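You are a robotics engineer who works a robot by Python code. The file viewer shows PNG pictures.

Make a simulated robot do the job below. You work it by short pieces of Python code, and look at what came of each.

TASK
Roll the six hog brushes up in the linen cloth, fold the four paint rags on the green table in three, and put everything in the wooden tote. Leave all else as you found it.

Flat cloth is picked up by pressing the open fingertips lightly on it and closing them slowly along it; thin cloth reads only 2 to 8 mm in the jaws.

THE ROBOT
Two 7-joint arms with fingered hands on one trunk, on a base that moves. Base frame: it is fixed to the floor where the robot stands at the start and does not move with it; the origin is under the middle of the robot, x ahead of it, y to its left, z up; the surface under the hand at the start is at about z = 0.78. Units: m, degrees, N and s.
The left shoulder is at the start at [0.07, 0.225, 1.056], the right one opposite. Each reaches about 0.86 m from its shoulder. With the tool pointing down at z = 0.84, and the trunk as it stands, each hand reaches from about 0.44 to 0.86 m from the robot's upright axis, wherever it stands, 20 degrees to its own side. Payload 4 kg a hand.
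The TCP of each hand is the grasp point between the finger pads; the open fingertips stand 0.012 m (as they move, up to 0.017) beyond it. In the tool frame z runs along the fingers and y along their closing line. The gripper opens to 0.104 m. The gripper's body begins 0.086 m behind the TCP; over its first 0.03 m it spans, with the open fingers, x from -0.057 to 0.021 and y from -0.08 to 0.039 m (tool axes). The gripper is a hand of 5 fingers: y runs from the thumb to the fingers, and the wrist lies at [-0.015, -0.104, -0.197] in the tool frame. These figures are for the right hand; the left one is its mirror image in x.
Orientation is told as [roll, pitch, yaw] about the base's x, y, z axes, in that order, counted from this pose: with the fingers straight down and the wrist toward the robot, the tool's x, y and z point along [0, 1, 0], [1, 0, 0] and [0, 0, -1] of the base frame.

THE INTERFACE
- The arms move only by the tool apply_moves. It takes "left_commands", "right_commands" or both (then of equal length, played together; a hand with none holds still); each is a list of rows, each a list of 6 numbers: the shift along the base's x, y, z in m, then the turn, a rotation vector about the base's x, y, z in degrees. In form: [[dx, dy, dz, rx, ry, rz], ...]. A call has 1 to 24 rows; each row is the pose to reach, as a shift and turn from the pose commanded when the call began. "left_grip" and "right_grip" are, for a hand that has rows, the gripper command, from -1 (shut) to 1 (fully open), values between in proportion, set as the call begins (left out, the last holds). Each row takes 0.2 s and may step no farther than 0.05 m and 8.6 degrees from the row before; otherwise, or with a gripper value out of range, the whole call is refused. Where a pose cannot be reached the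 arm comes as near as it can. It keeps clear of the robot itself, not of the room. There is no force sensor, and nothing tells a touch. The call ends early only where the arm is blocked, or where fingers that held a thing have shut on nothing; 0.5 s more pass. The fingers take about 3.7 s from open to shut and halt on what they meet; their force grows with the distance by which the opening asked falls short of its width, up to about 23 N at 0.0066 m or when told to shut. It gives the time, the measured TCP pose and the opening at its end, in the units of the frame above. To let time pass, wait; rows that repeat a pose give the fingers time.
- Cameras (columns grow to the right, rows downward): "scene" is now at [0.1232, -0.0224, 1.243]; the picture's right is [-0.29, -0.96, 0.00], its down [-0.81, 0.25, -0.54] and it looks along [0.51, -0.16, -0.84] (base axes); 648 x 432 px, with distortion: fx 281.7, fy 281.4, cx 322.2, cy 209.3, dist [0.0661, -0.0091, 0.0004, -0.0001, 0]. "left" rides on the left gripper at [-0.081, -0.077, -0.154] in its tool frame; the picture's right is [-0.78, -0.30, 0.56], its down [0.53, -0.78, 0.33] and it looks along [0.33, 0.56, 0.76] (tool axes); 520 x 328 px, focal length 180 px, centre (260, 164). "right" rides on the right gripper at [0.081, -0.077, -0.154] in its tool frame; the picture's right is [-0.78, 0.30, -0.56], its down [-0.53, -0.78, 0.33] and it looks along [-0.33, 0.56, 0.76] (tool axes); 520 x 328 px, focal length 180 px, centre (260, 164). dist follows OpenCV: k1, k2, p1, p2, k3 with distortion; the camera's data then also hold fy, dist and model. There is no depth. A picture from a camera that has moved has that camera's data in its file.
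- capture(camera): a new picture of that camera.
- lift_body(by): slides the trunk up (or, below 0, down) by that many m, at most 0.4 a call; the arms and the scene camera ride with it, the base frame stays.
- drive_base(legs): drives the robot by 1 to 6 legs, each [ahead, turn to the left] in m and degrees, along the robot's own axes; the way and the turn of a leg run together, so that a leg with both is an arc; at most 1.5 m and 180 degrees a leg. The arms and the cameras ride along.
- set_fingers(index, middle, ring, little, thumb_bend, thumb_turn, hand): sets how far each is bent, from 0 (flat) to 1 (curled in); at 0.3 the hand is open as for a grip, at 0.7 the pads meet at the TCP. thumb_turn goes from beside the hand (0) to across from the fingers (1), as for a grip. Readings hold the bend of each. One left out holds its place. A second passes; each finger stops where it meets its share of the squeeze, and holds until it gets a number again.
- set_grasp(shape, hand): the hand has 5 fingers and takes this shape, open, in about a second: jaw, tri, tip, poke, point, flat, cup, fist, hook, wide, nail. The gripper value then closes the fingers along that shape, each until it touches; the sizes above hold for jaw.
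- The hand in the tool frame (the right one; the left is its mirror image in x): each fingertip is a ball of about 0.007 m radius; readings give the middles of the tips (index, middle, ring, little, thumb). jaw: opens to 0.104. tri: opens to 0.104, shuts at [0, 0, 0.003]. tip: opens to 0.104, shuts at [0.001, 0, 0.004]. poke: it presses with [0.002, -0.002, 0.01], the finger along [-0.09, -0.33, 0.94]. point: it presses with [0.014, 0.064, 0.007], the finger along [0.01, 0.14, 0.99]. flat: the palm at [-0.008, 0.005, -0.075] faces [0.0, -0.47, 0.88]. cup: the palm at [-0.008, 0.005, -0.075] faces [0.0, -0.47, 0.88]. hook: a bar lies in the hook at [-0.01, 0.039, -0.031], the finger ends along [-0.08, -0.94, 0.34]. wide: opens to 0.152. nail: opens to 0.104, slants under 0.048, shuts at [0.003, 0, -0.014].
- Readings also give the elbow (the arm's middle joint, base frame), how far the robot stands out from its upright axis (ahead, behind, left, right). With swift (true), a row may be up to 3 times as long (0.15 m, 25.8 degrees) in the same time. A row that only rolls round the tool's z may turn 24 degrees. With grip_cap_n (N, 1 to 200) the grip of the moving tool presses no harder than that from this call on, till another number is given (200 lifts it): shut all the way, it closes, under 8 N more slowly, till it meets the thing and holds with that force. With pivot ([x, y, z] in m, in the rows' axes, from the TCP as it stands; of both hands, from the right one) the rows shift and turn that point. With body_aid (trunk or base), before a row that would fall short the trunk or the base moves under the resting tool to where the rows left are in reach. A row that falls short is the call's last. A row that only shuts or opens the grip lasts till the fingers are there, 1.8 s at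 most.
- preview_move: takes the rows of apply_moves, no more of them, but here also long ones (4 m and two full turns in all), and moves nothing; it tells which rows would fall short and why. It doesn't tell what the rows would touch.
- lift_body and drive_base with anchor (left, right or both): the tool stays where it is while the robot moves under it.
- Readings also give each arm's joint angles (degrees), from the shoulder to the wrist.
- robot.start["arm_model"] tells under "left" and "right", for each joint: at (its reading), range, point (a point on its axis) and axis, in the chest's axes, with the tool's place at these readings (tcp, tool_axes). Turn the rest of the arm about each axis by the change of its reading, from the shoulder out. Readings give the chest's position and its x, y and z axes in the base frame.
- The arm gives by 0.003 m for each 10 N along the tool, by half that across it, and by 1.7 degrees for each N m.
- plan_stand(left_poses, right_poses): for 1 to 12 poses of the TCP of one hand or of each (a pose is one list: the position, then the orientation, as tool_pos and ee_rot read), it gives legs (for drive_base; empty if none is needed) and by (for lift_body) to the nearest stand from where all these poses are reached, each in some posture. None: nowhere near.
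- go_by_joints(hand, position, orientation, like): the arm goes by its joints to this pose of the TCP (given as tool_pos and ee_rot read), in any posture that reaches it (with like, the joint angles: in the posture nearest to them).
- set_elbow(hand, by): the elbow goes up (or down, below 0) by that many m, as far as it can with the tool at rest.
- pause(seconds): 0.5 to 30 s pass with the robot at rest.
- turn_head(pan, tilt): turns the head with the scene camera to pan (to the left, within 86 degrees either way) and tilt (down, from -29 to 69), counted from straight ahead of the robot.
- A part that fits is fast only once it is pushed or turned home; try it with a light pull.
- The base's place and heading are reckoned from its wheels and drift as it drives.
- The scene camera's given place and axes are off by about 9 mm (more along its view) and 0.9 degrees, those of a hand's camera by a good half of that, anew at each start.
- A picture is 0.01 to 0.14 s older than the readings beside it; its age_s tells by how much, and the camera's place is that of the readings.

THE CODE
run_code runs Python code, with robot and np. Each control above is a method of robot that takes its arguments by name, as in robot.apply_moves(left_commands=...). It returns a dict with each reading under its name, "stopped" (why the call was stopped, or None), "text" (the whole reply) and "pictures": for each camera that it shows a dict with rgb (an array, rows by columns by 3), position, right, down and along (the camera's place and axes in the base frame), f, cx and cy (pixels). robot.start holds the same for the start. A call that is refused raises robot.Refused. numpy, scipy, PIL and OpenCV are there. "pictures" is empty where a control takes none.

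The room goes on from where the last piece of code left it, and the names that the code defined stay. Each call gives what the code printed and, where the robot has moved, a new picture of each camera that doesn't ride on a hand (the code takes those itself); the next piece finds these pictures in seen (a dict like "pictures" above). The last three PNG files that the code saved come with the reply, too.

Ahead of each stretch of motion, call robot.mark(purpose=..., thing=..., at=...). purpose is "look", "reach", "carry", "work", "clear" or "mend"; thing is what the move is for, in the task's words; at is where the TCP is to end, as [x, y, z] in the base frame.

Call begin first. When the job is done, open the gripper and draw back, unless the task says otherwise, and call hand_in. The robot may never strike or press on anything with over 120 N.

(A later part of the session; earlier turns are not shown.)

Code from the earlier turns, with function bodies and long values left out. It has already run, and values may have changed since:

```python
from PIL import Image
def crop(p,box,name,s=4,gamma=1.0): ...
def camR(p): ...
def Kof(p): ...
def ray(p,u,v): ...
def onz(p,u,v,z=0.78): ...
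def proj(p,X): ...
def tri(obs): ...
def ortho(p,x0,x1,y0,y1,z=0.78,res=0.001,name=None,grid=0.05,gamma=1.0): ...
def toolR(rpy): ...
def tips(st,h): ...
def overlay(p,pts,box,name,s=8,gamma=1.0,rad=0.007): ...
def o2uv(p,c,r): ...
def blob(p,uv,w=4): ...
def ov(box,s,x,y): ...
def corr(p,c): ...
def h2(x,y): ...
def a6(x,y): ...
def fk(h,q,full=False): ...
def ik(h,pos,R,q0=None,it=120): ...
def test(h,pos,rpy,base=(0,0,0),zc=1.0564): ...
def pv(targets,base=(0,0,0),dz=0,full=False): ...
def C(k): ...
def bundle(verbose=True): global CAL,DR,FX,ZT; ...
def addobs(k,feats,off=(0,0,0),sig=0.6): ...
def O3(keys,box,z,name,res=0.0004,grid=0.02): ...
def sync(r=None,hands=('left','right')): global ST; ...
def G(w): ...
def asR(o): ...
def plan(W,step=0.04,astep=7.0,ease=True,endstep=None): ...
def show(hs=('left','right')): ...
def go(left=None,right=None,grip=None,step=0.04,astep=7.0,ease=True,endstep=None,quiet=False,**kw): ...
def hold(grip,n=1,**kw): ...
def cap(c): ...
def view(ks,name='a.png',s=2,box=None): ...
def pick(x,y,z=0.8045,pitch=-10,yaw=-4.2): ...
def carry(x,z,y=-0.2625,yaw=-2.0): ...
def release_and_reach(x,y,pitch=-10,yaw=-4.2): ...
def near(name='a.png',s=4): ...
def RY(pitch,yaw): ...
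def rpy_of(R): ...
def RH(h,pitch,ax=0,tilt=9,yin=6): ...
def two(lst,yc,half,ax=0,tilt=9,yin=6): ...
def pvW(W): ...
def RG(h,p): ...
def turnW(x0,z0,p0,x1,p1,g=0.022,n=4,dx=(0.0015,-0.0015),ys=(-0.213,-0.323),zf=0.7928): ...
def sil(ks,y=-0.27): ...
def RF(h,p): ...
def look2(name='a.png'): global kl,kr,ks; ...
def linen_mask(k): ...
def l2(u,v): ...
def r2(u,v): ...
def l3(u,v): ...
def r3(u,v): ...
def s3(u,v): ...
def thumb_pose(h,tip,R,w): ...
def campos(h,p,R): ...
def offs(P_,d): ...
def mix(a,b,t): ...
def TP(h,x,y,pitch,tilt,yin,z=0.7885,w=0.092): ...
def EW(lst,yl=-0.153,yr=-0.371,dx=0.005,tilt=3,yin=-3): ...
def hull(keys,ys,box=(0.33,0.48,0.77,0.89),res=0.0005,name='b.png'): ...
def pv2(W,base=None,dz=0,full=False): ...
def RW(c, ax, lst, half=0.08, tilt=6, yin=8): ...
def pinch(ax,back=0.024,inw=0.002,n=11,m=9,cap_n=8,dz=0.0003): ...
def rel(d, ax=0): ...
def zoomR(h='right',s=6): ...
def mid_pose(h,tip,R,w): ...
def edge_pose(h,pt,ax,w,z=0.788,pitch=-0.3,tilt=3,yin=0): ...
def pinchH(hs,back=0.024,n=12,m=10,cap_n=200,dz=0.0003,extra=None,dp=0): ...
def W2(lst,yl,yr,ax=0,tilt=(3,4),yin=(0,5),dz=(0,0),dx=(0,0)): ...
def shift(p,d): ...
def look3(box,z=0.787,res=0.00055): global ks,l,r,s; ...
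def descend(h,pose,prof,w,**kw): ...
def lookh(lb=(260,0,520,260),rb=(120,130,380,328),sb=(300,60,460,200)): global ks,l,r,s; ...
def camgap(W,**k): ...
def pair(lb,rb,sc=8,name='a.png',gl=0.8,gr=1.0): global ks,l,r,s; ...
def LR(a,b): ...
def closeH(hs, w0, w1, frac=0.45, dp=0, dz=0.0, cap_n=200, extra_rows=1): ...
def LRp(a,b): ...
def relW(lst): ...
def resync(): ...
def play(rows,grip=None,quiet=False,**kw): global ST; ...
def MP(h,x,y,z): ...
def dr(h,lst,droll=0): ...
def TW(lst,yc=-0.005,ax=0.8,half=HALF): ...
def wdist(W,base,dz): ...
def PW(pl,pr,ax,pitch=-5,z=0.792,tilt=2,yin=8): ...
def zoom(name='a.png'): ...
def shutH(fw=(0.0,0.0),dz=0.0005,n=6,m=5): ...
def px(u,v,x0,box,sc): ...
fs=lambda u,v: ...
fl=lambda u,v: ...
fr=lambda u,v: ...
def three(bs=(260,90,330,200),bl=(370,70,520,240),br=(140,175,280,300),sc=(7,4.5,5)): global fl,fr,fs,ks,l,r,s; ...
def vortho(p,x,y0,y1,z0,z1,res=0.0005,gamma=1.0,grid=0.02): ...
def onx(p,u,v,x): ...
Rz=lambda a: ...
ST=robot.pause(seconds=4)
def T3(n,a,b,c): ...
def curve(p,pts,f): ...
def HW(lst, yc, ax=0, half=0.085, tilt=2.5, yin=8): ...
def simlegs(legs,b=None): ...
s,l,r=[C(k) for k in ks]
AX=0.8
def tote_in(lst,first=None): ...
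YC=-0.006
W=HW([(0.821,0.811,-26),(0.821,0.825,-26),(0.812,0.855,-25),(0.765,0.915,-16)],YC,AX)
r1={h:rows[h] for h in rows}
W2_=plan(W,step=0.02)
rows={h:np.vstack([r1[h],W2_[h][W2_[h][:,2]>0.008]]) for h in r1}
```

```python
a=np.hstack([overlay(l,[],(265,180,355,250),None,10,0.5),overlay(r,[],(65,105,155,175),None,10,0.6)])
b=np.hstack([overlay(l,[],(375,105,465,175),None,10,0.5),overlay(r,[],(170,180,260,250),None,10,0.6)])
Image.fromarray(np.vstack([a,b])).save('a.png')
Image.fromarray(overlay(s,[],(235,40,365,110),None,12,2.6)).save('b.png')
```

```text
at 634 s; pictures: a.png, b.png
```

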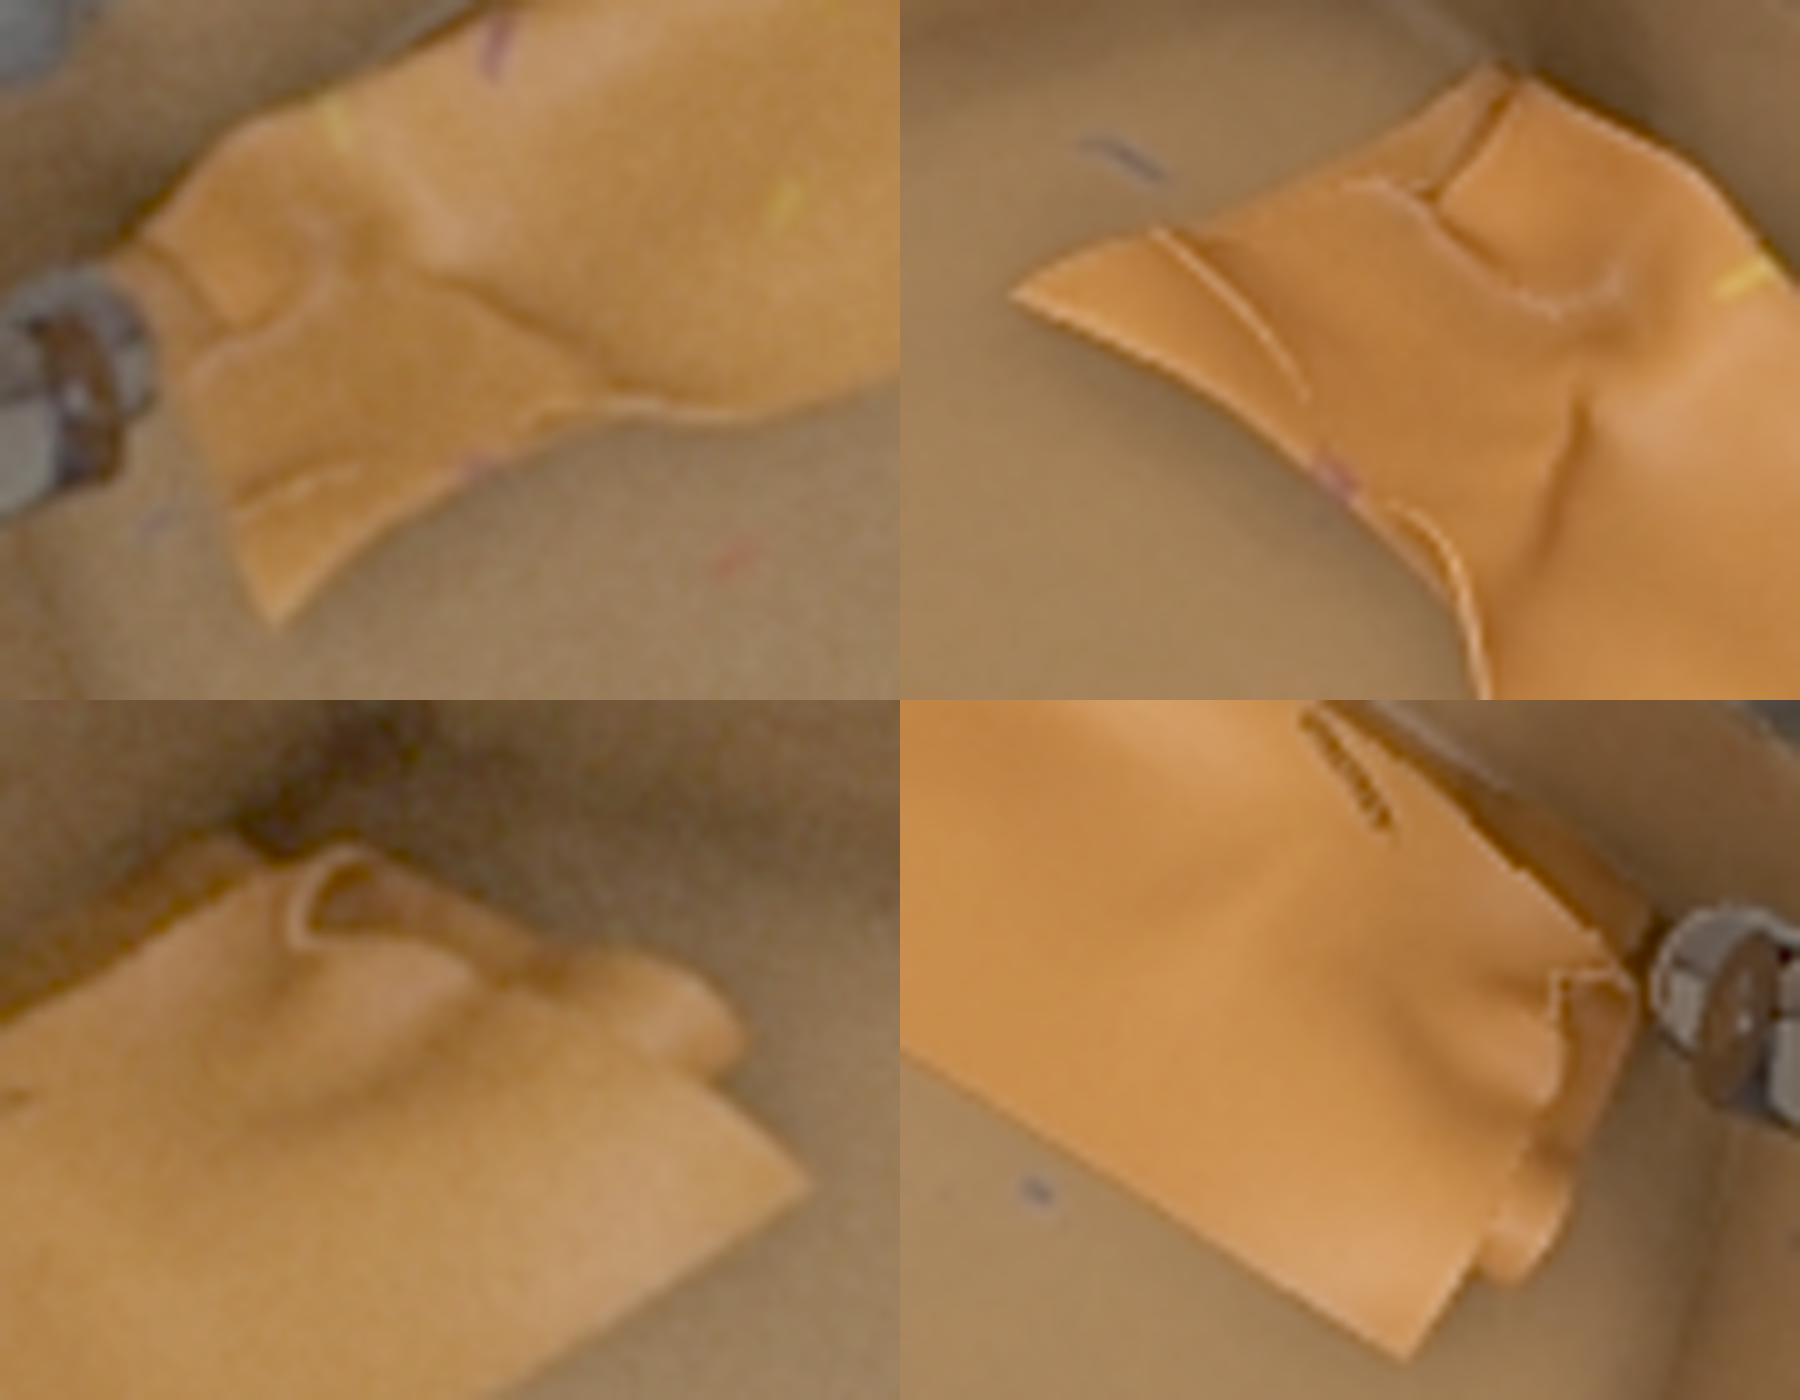

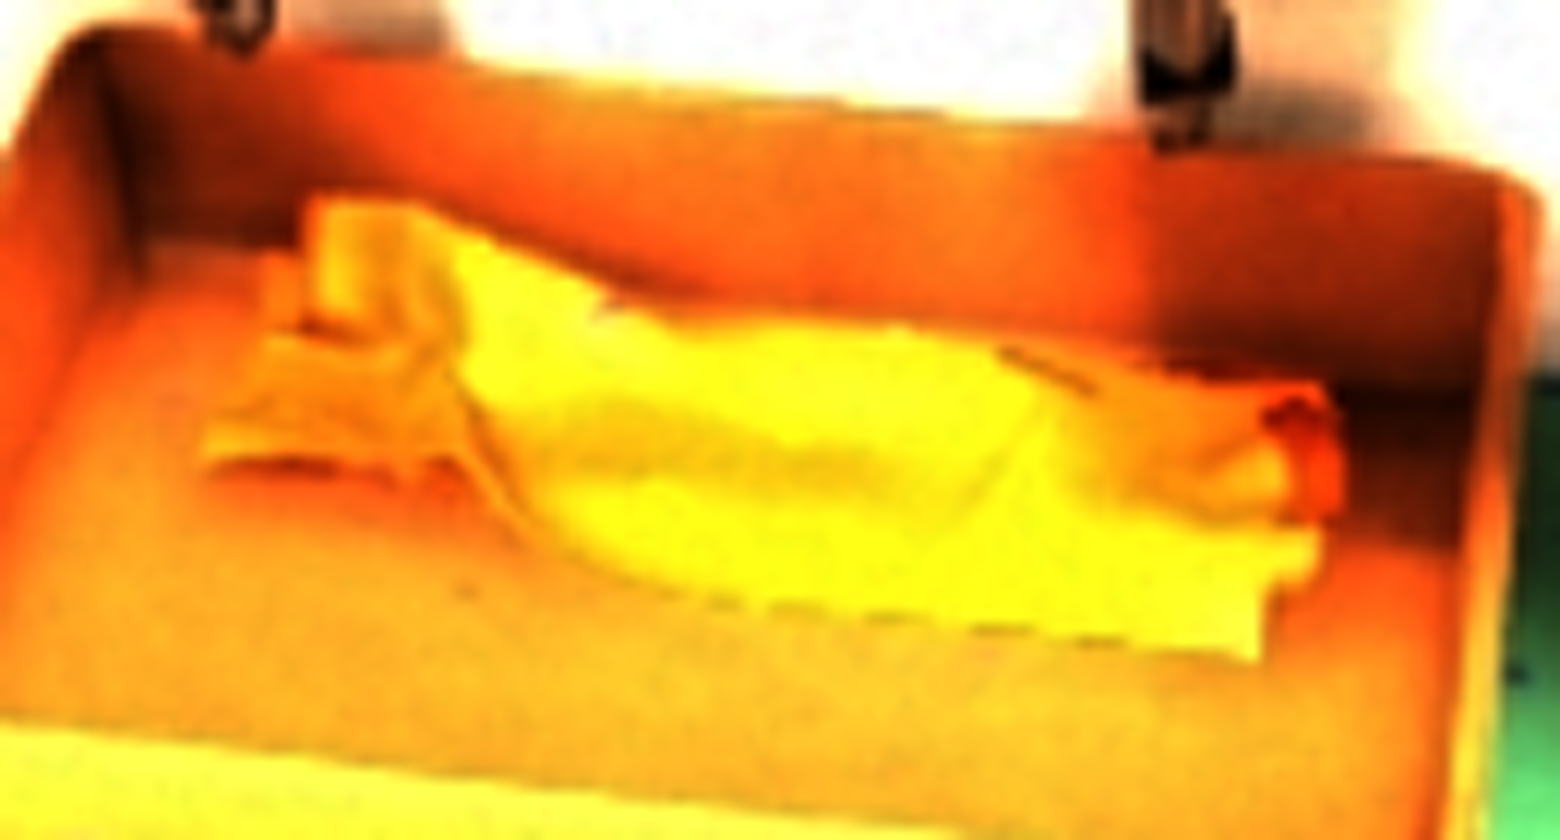

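```python
robot.mark(purpose='reach',thing='purple paint rag',at=[0.605,-0.515,0.87])
rr=robot.drive_base(legs=[[0,-31]]); sync(rr); print(rr['stopped'],rr['robot x, y, heading'])
W=HW([(0.625,0.875,-7)],-0.60,-3,tilt=2,yin=8.5)
print(pv2(W),camgap(W).min(1))
if not rr['stopped']:
    go(**W,grip={'left':G(0.03),'right':G(0.03)})
    look3((0.55,0.73,-0.76,-0.44),0.79,0.00052)
```

```text
None [-0.007, -0.1681, -22.4]
every row is in reach [0.039 0.165]
t638.0 left [0.6297, -0.5148, 0.8752] [-1.0, -7.5, -11.5] w 0.0291 err mm [0.3, 0.3, 0.2] elb [0.416, -0.174, 1.066]
t638.0 right [0.6206, -0.6841, 0.8758] [1.3, -7.3, 5.9] w 0.029 err mm [0.0, 0.8, 0.8] elb [0.196, -0.64, 1.016]
at 638 s; pictures: scene, a.png, b.png
```

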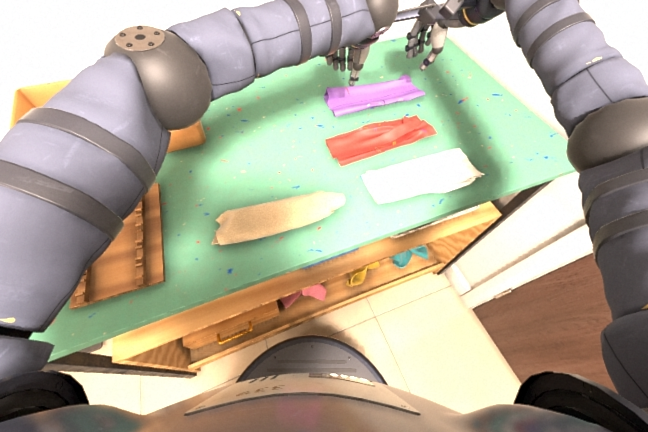

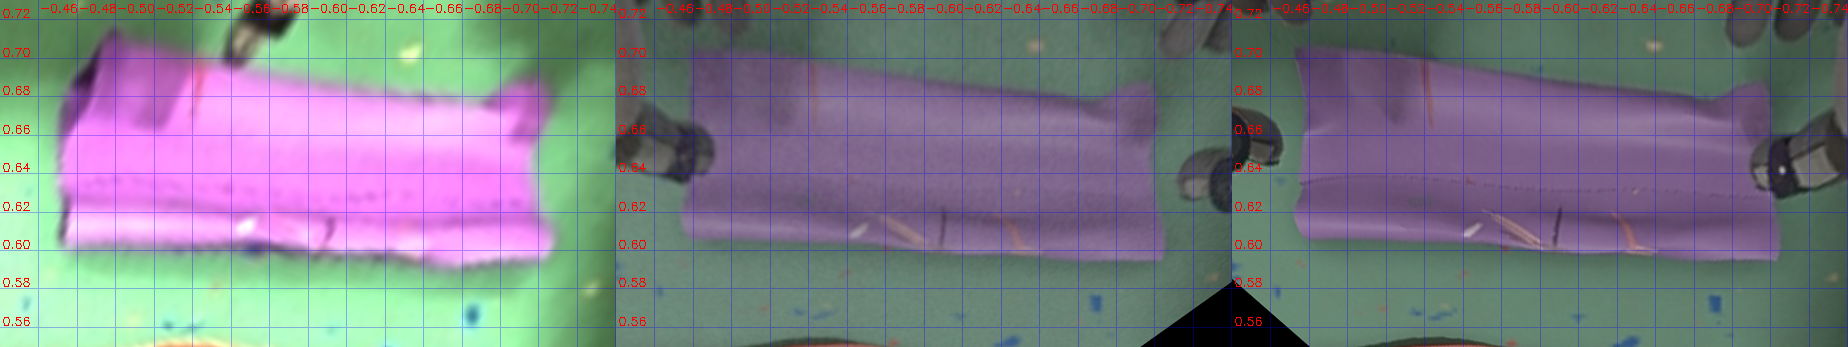

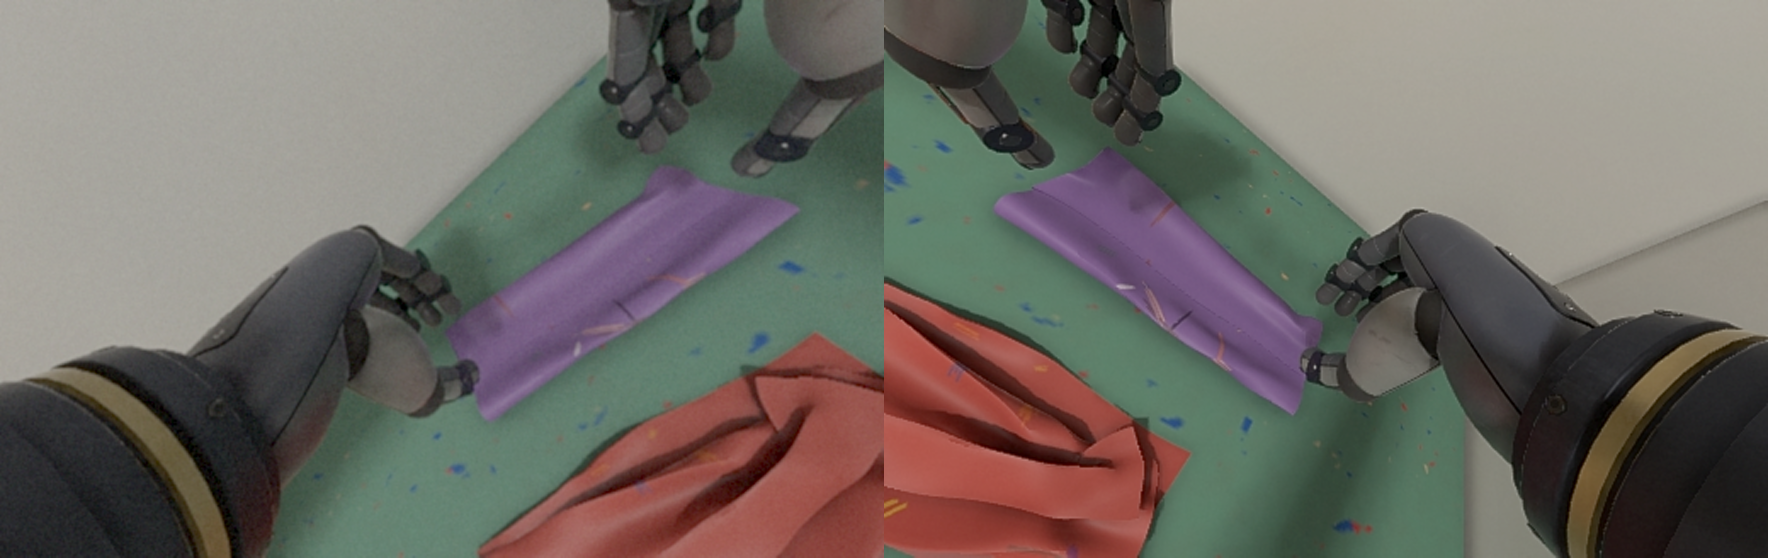

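```python
AX=-3.3
Q=PW((0.607,-0.5135),(0.598,-0.6845),AX,tilt=1.7,yin=9)
W={h:[offs(Q[h],[0.002,0,0.03]),Q[h]] for h in Q}
print(camgap(W).min(1),pv2(W))
robot.mark(purpose='reach',thing='purple paint rag',at=list(Q['left'][0]))
go(**W,endstep=0.005)
def sweep(fw,w1,n=4,dz=0.0):
    t=(np.arange(1,n+1)/n)[:,None]; rows={}
    for h in ('left','right'):
        u=np.array([np.cos(np.radians(AX)),np.sin(np.radians(AX)),0])
        rows[h]=np.c_[t*(fw*u+[0,0,dz]),np.zeros((n,3))]
    play(rows,{h:(G(w1) if w1>0 else -1) for h in rows},grip_cap_n=200)
    for h in rows: print(h,np.array(ST[h+'_fingertips'])[[0,1,4]].tolist())
sweep(0.012,0.015,3)
look3((0.55,0.73,-0.76,-0.44),0.79,0.00052); zoom('b.png')
```

```text
[0.044 0.171] every row is in reach
t639.4 left [0.6067, -0.5129, 0.7945] [-0.8, -5.5, -12.4] w 0.0294 err mm [-0.3, 0.6, 2.5] elb [0.414, -0.171, 1.018]
t639.4 right [0.5978, -0.6836, 0.7943] [0.8, -5.3, 5.9] w 0.029 err mm [-0.2, 0.9, 2.3] elb [0.175, -0.649, 0.977]
t640.5 left [0.6185, -0.5135, 0.7922] [-0.8, -5.3, -12.4] w 0.0141 err mm [-0.5, 0.7, 0.2] elb [0.411, -0.176, 1.016]
t640.5 right [0.6105, -0.6842, 0.7926] [0.9, -5.3, 5.9] w 0.0123 err mm [0.5, 1.0, 0.6] elb [0.191, -0.636, 0.98]
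left [[-0.0059, 0.0095, 0.0019], [0.0113, 0.0105, 0.0019], [-0.0015, -0.0047, -0.0007]]
right [[0.0065, 0.01, 0.003], [-0.0112, 0.0091, 0.0017], [0.0017, -0.0029, -0.0012]]
at 641 s; pictures: scene, a.png, b.png
```

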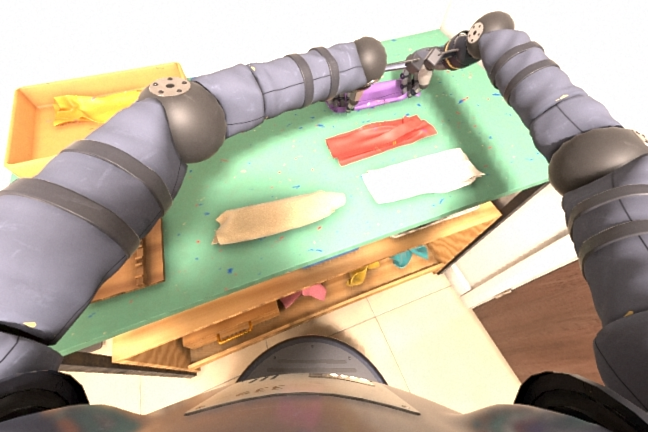

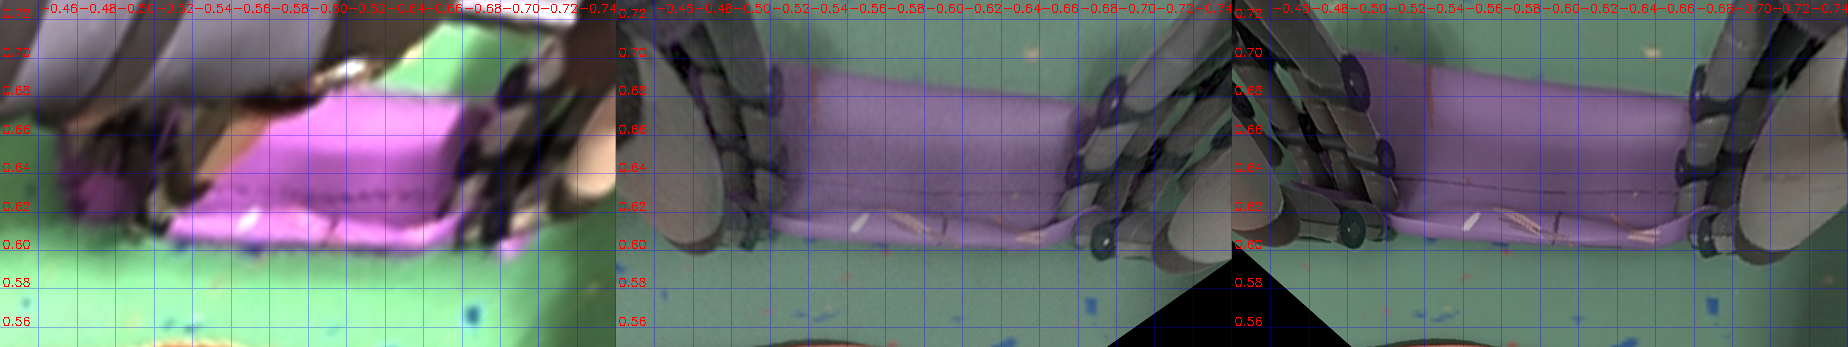

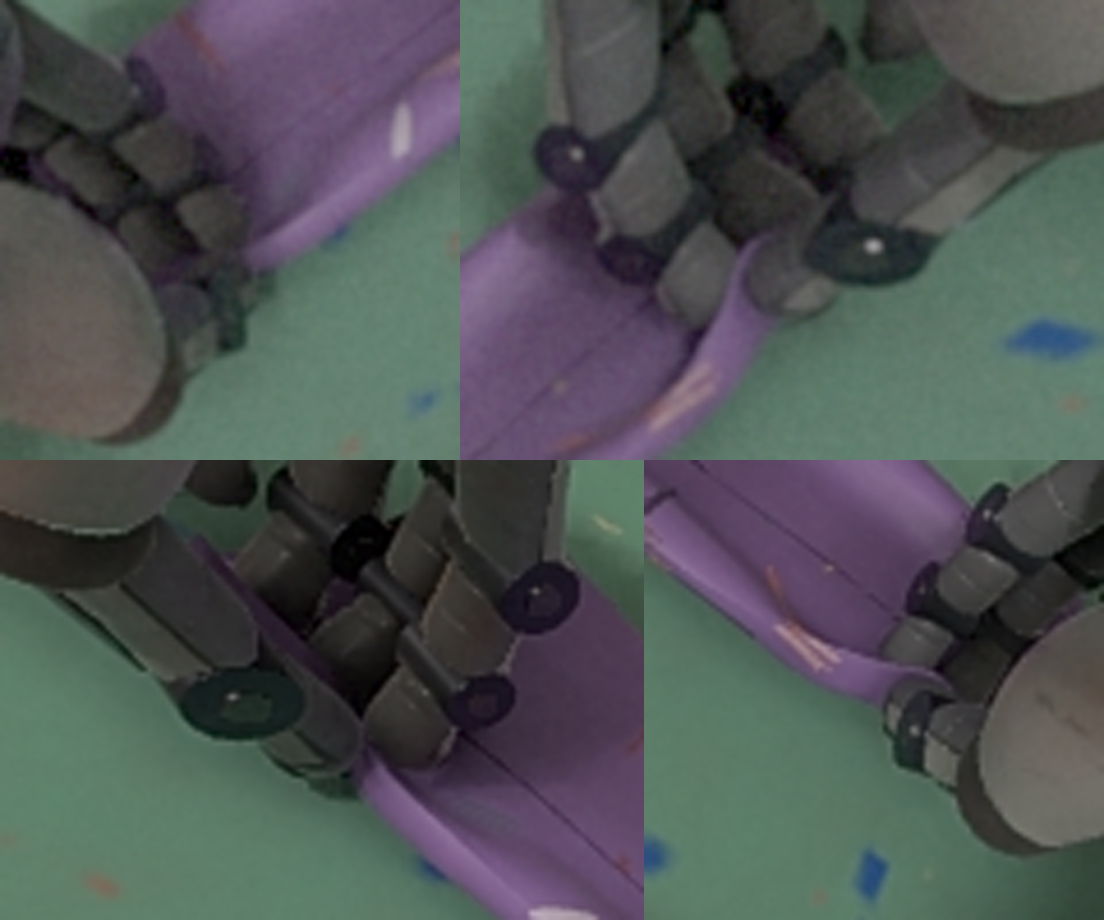

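```python
play({h:np.zeros((3,6)) for h in ('left','right')},{'left':-1,'right':-1},grip_cap_n=200)
for h in ('left','right'): print(h,np.array(ST[h+'_fingertips'])[[0,1,4]].tolist())
zoomed=look3((0.55,0.73,-0.76,-0.44),0.79,0.00052); zoom('c.png')
W=HW([(0.616,0.81,-5),(0.63,0.86,-7)],-0.5995,AX,half=0.0845,tilt=1.9,yin=9)
robot.mark(purpose='carry',thing='purple paint rag',at=list(W['left'][-1][0]))
go(**W,step=0.012)
for h in ('left','right'): print(h,np.array(ST[h+'_fingertips'])[[0,1,4]].tolist())
look3((0.55,0.73,-0.76,-0.44),0.79,0.00052)
```

```text
t644.2 left [0.6185, -0.5138, 0.7932] [-0.8, -5.4, -12.4] w 0.0 err mm [-0.5, 0.4, 1.2] elb [0.41, -0.176, 1.016]
t644.2 right [0.61, -0.684, 0.7949] [0.8, -5.4, 5.9] w 0.0 err mm [0.0, 1.2, 2.9] elb [0.19, -0.637, 0.981]
left [[-0.0107, 0.0034, 0.0032], [0.0103, 0.0059, 0.0036], [-0.001, -0.0031, 0.0005]]
right [[0.0068, 0.0036, 0.0051], [-0.0076, 0.0023, 0.0043], [0.0026, -0.0086, 0.0055]]
t646.7 left [0.6343, -0.5158, 0.8609] [-0.9, -7.0, -12.4] w 0.0 err mm [-0.6, -0.7, 0.9] elb [0.414, -0.176, 1.048]
t646.7 right [0.6257, -0.6812, 0.8601] [1.1, -7.0, 5.9] w 0.0 err mm [0.6, 2.7, 0.1] elb [0.202, -0.634, 1.01]
left [[-0.0024, 0.0053, 0.0043], [0.0132, 0.0084, 0.0059], [0.0059, -0.0004, 0.0002]]
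right [[0.0068, 0.0036, 0.0051], [-0.0068, 0.0032, 0.0047], [0.0026, -0.0086, 0.0055]]
at 647 s; pictures: scene, c.png, a.png, b.png
```

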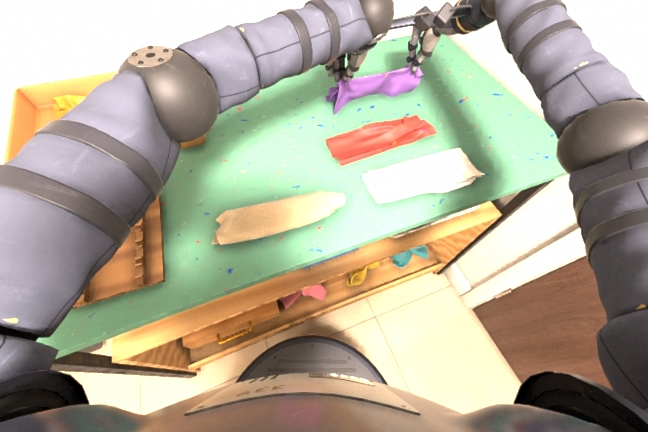

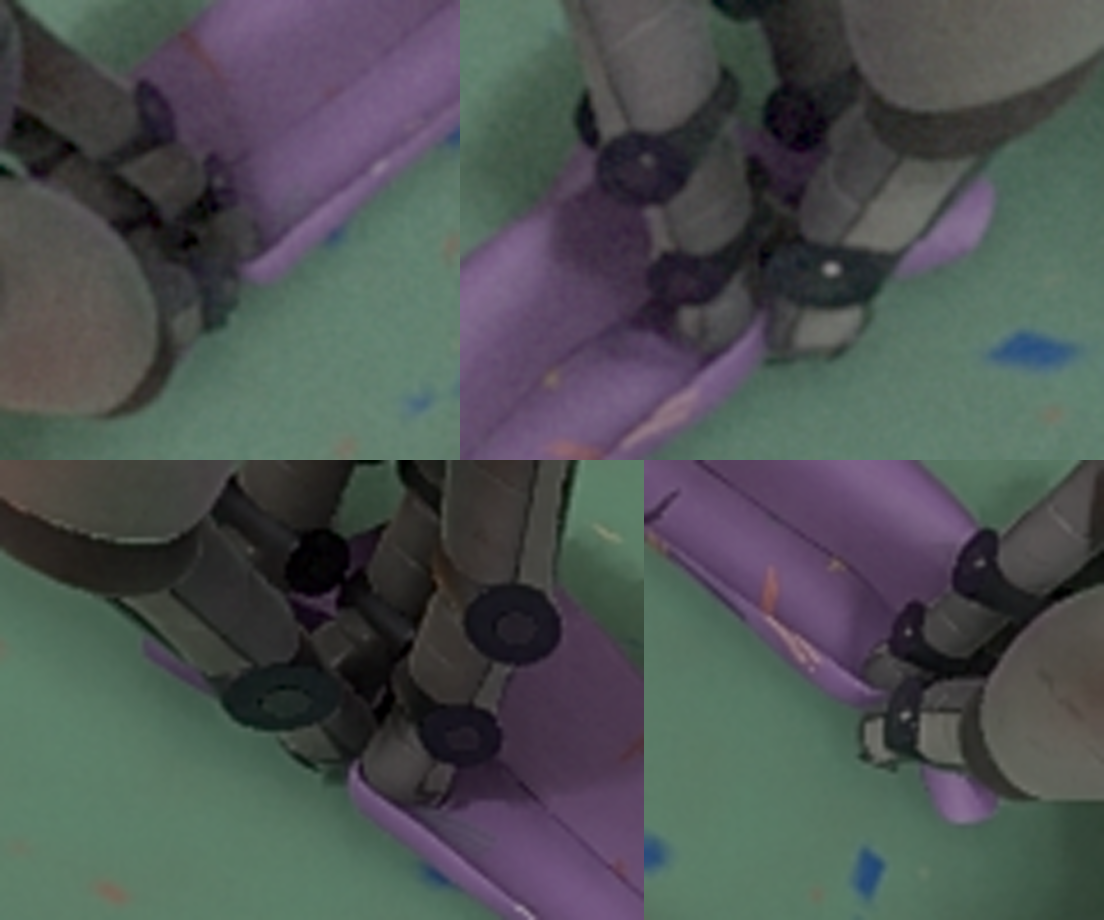

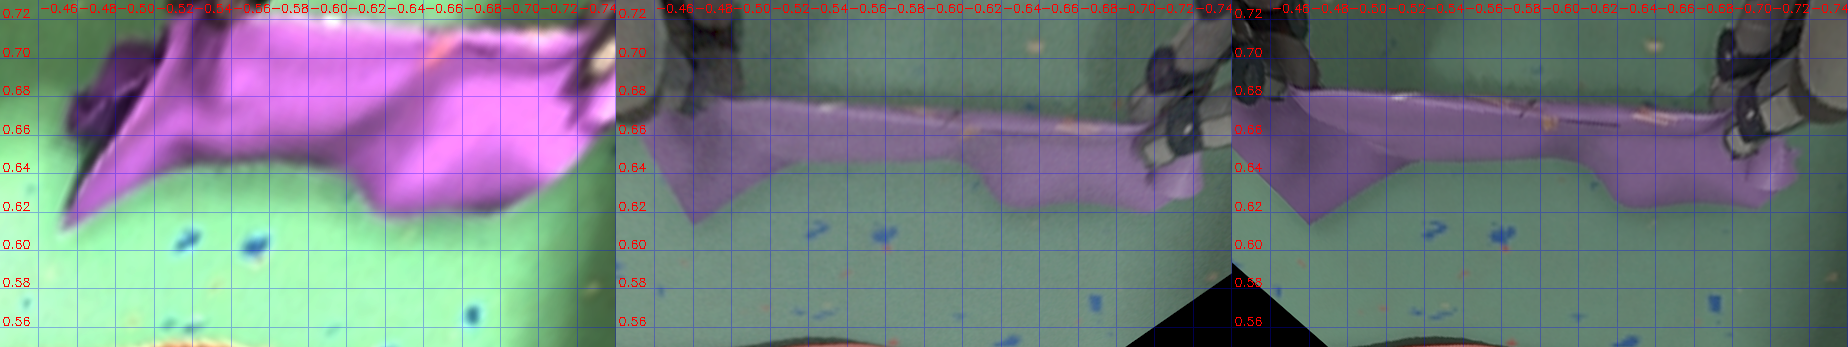

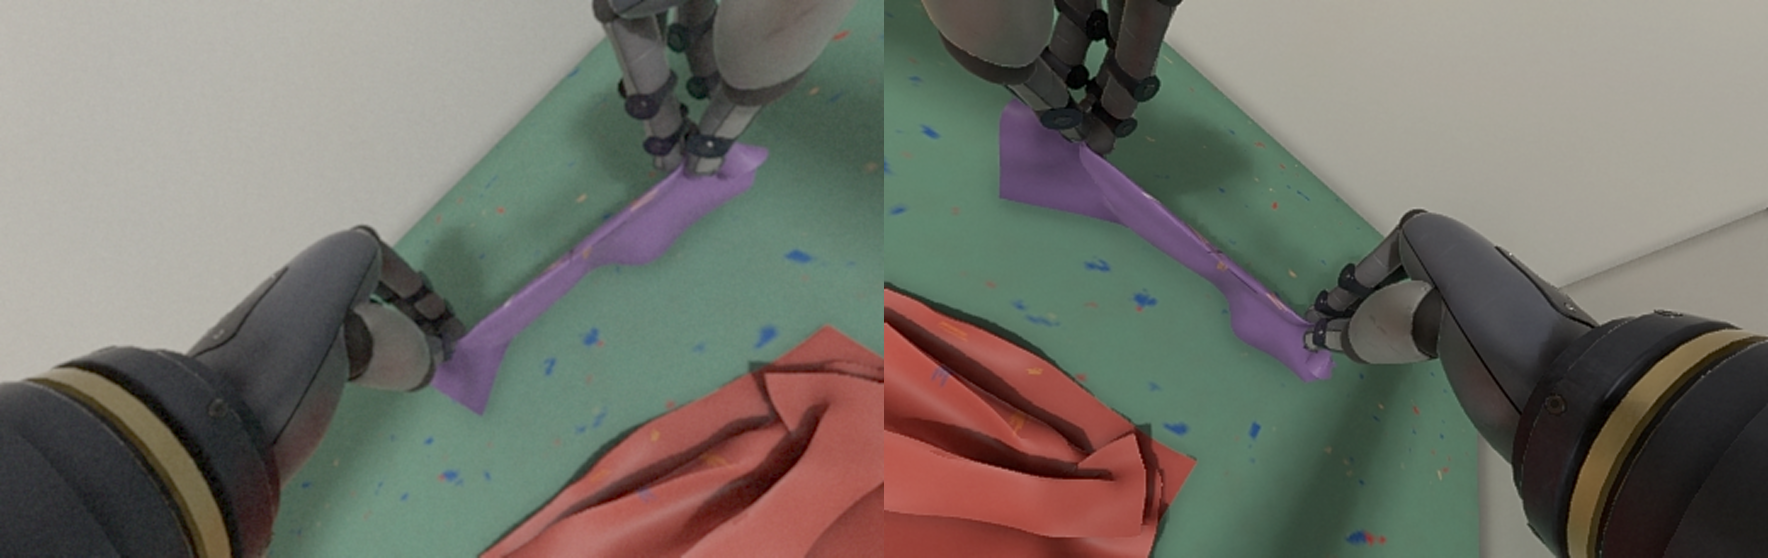

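```python
W=HW([(0.634,0.875,-8),(0.645,0.94,-14),(0.65,1.02,-20)],-0.599,AX,half=0.0815,tilt=2.8,yin=10)
print(pv2(W),camgap(W,step=0.02).min(1))
robot.mark(purpose='carry',thing='purple paint rag',at=list(W['left'][-1][0]))
go(**W,step=0.018)
for h in ('left','right'): print(h,np.array(ST[h+'_fingertips'])[[0,1,4]].tolist())
ks=[cap('scene'),cap('left'),cap('right')]; s,l,r=[C(k) for k in ks]; view(ks[1:],'b.png',1.7)
Image.fromarray(np.hstack([vortho(c,0.65,-0.75,-0.45,0.83,1.05,0.0005,g) for c,g in ((s,2.4),(l,0.6),(r,0.8))])).save('a.png')
```

```text
every row is in reach [0.045 0.163]
t651.2 left [0.6545, -0.5174, 1.0206] [0.9, -20.2, -14.0] w 0.0 err mm [-0.2, 0.2, 0.6] elb [0.411, -0.17, 1.125]
t651.2 right [0.6456, -0.6799, 1.0208] [-0.9, -20.1, 7.2] w 0.0 err mm [0.3, 0.5, 0.8] elb [0.199, -0.643, 1.065]
left [[-0.0034, 0.0052, 0.0026], [0.0132, 0.0093, 0.006], [0.0059, -0.0004, 0.0002]]
right [[0.0068, 0.0036, 0.0051], [-0.0073, 0.003, 0.0058], [0.0026, -0.0086, 0.0055]]
at 651 s; pictures: scene, b.png, a.png
```

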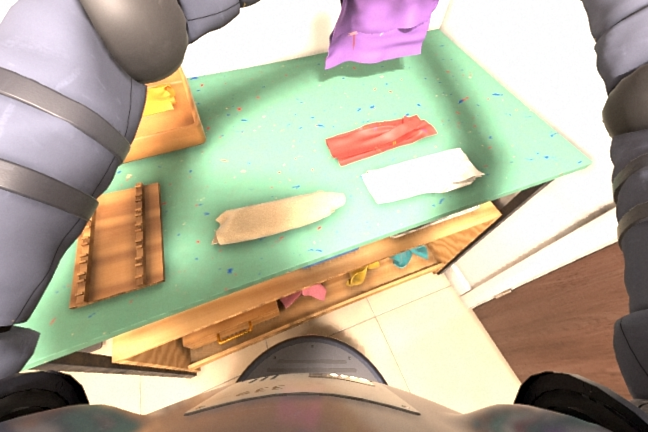

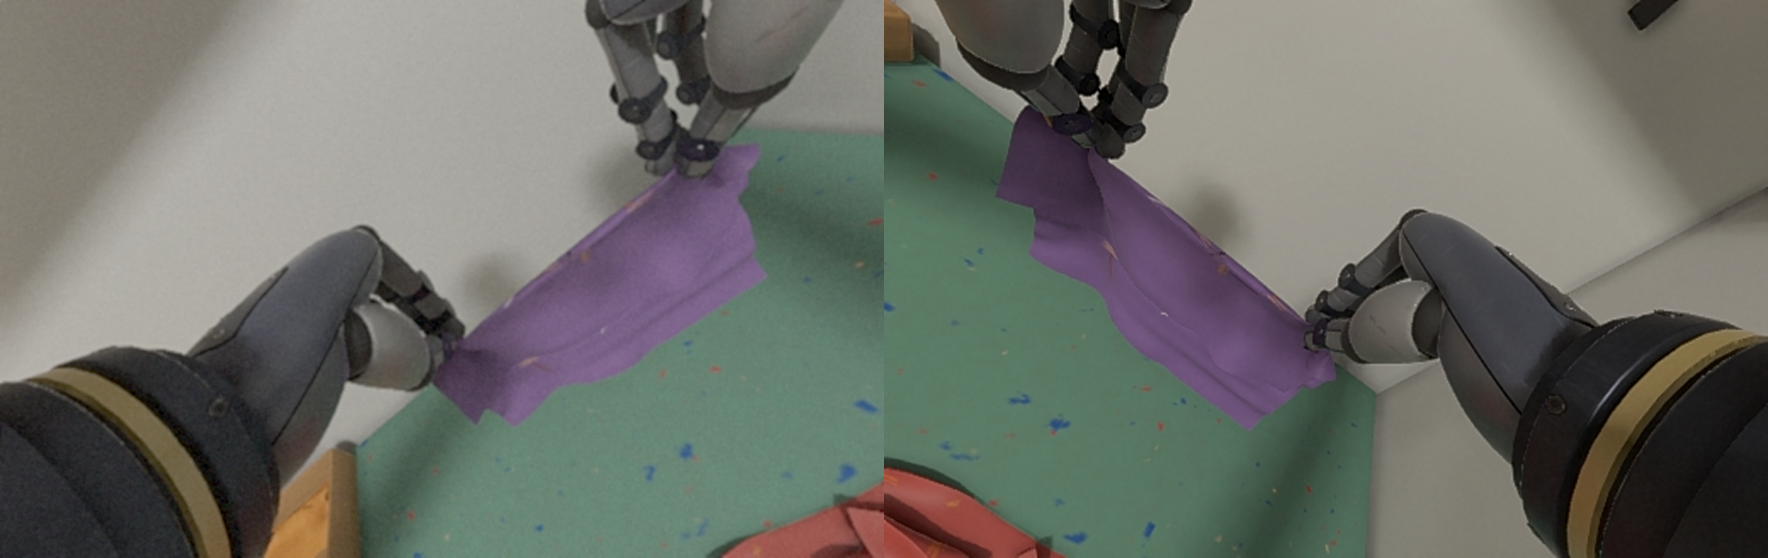

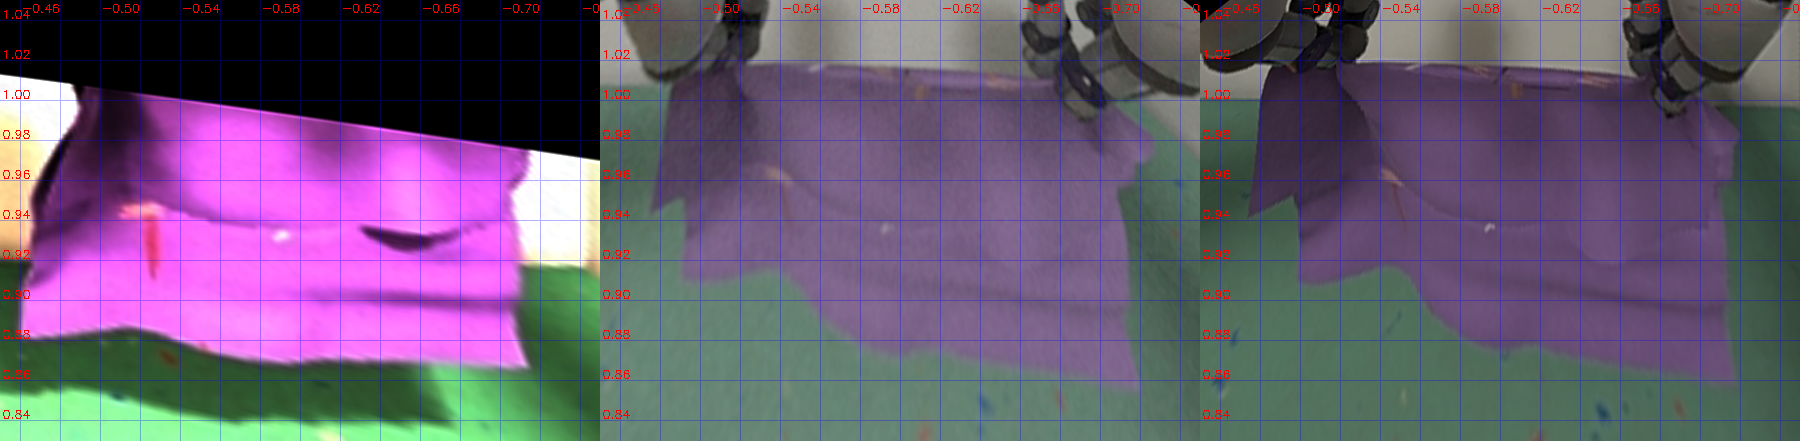

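```python
HP=dict(half=0.0815,tilt=2.8,yin=10)
W=HW([(0.635,1.022,-23)],-0.50,-18,**HP); print(pv2(W),camgap(W,step=0.022).min(1),camgap(W,step=0.022).max(1))
robot.mark(purpose='carry',thing='purple paint rag',at=[0.82,0.076,0.968])
go(**W,step=0.022,quiet=True)
rr=robot.drive_base(legs=[[0,29.5]]); sync(rr); print(rr['stopped'],rr['robot x, y, heading']); show()
AX=0.8; YC=-0.005
W=HW([(0.79,1.008,-30,-0.02),(0.82,0.968,-32)],YC,AX,**HP); g=camgap(W,step=0.022); print(pv2(W),g.min(1),g.max(1))
if not rr['stopped'] and g[1].max()<0.166:
    go(**W,step=0.02,endstep=0.006)
look3((0.70,0.90,-0.18,0.17),0.80,0.00058)
```

```text
every row is in reach [0.044 0.162] [0.045 0.163]
None [-0.0114, -0.1705, 6.4]
t656.4 left [0.6993, -0.0679, 1.0219] [1.3, -22.9, 0.0] w 0.0 err mm [0.0, 0.0, 0.0] elb [0.338, 0.186, 1.117]
t656.4 right [0.7302, -0.2269, 1.0219] [-1.2, -23.1, 21.6] w 0.0 err mm [0.0, 0.0, 0.0] elb [0.3869, -0.522, 1.05]
every row is in reach [0.045 0.162] [0.045 0.163]
t659.5 left [0.8186, 0.0765, 0.9678] [3.3, -31.9, -10.9] w 0.0 err mm [-0.3, 0.0, -0.2] elb [0.333, 0.208, 1.062]
t659.5 right [0.821, -0.0858, 0.968] [-3.3, -31.8, 12.4] w 0.0 err mm [-0.1, 0.7, 0.0] elb [0.414, -0.347, 1.038]
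at 660 s; pictures: scene, a.png, b.png
```

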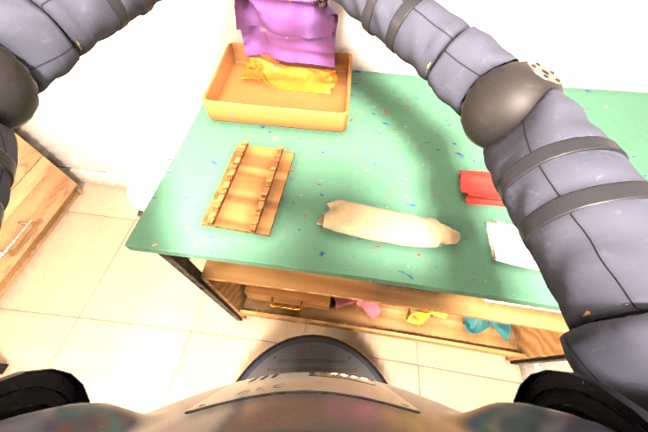

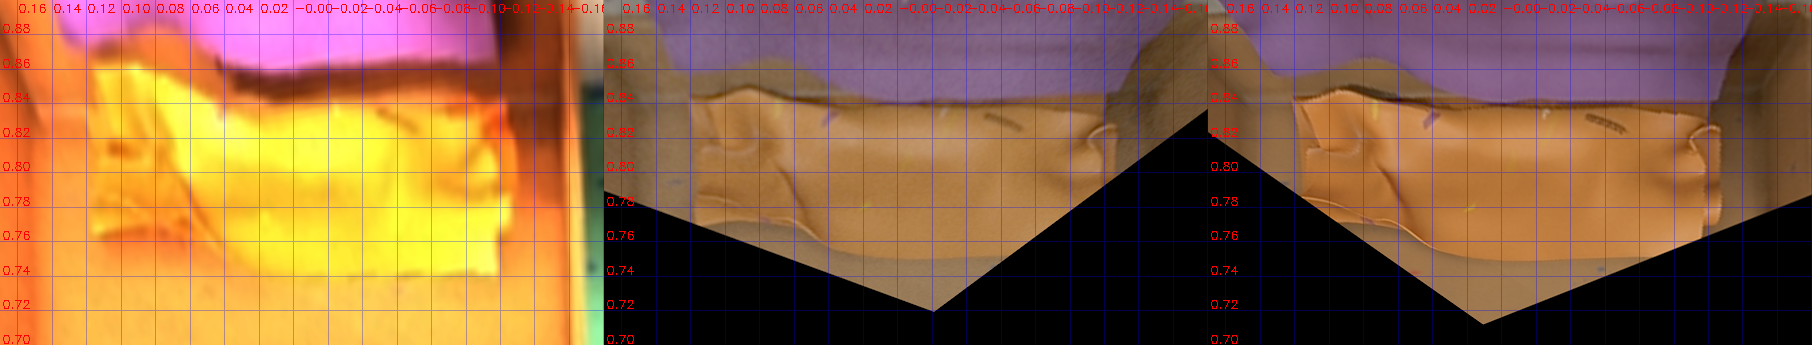

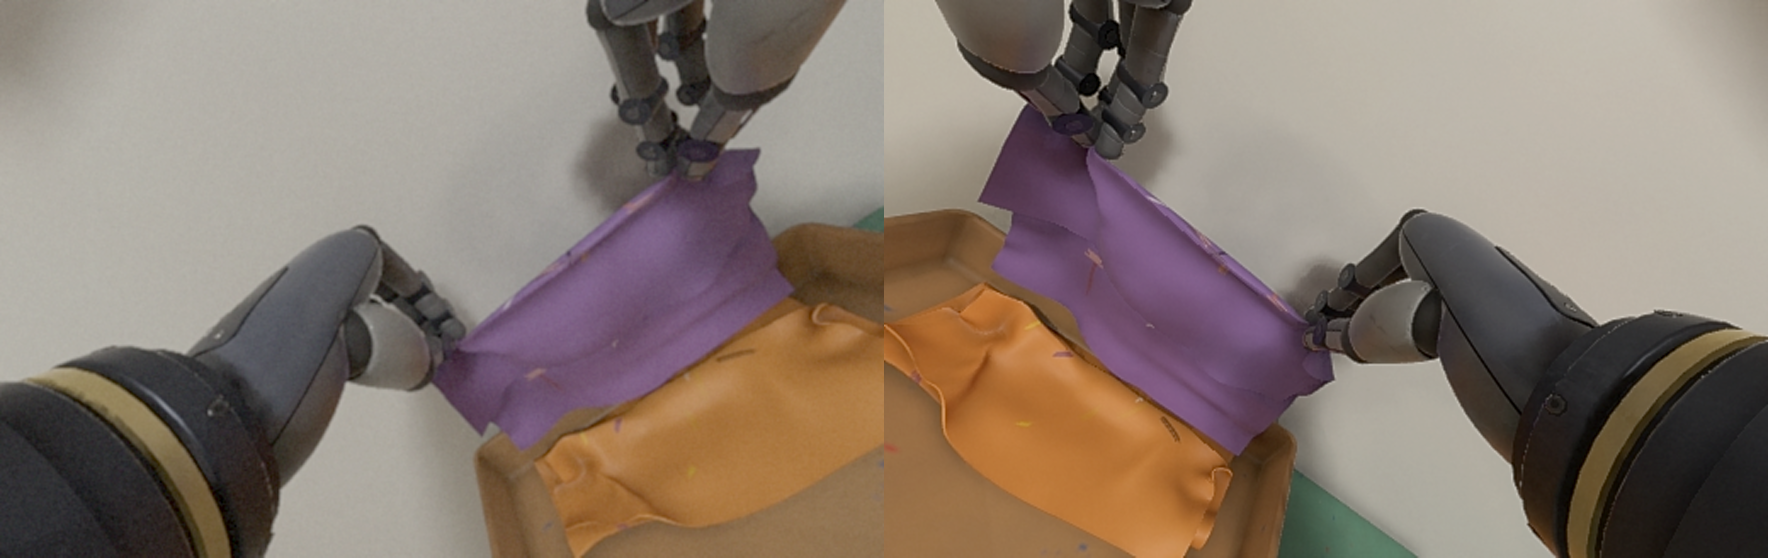

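```python
YC=-0.010
W=HW([(0.812,0.951,-31),(0.778,0.922,-28),(0.731,0.888,-24)],YC,AX,**HP)
robot.mark(purpose='carry',thing='purple paint rag',at=list(W['left'][-1][0]))
go(**W,step=0.016,endstep=0.007)
look3((0.68,0.90,-0.18,0.17),0.80,0.00058)
```

```text
t662.1 left [0.7304, 0.0716, 0.8879] [1.6, -24.4, -9.8] w 0.0 err mm [0.5, 0.1, -0.1] elb [0.291, 0.27, 1.03]
t662.1 right [0.7324, -0.0913, 0.8881] [-1.8, -24.4, 11.5] w 0.0 err mm [0.3, 0.2, 0.1] elb [0.408, -0.403, 0.988]
at 662 s; pictures: scene, a.png, b.png
```

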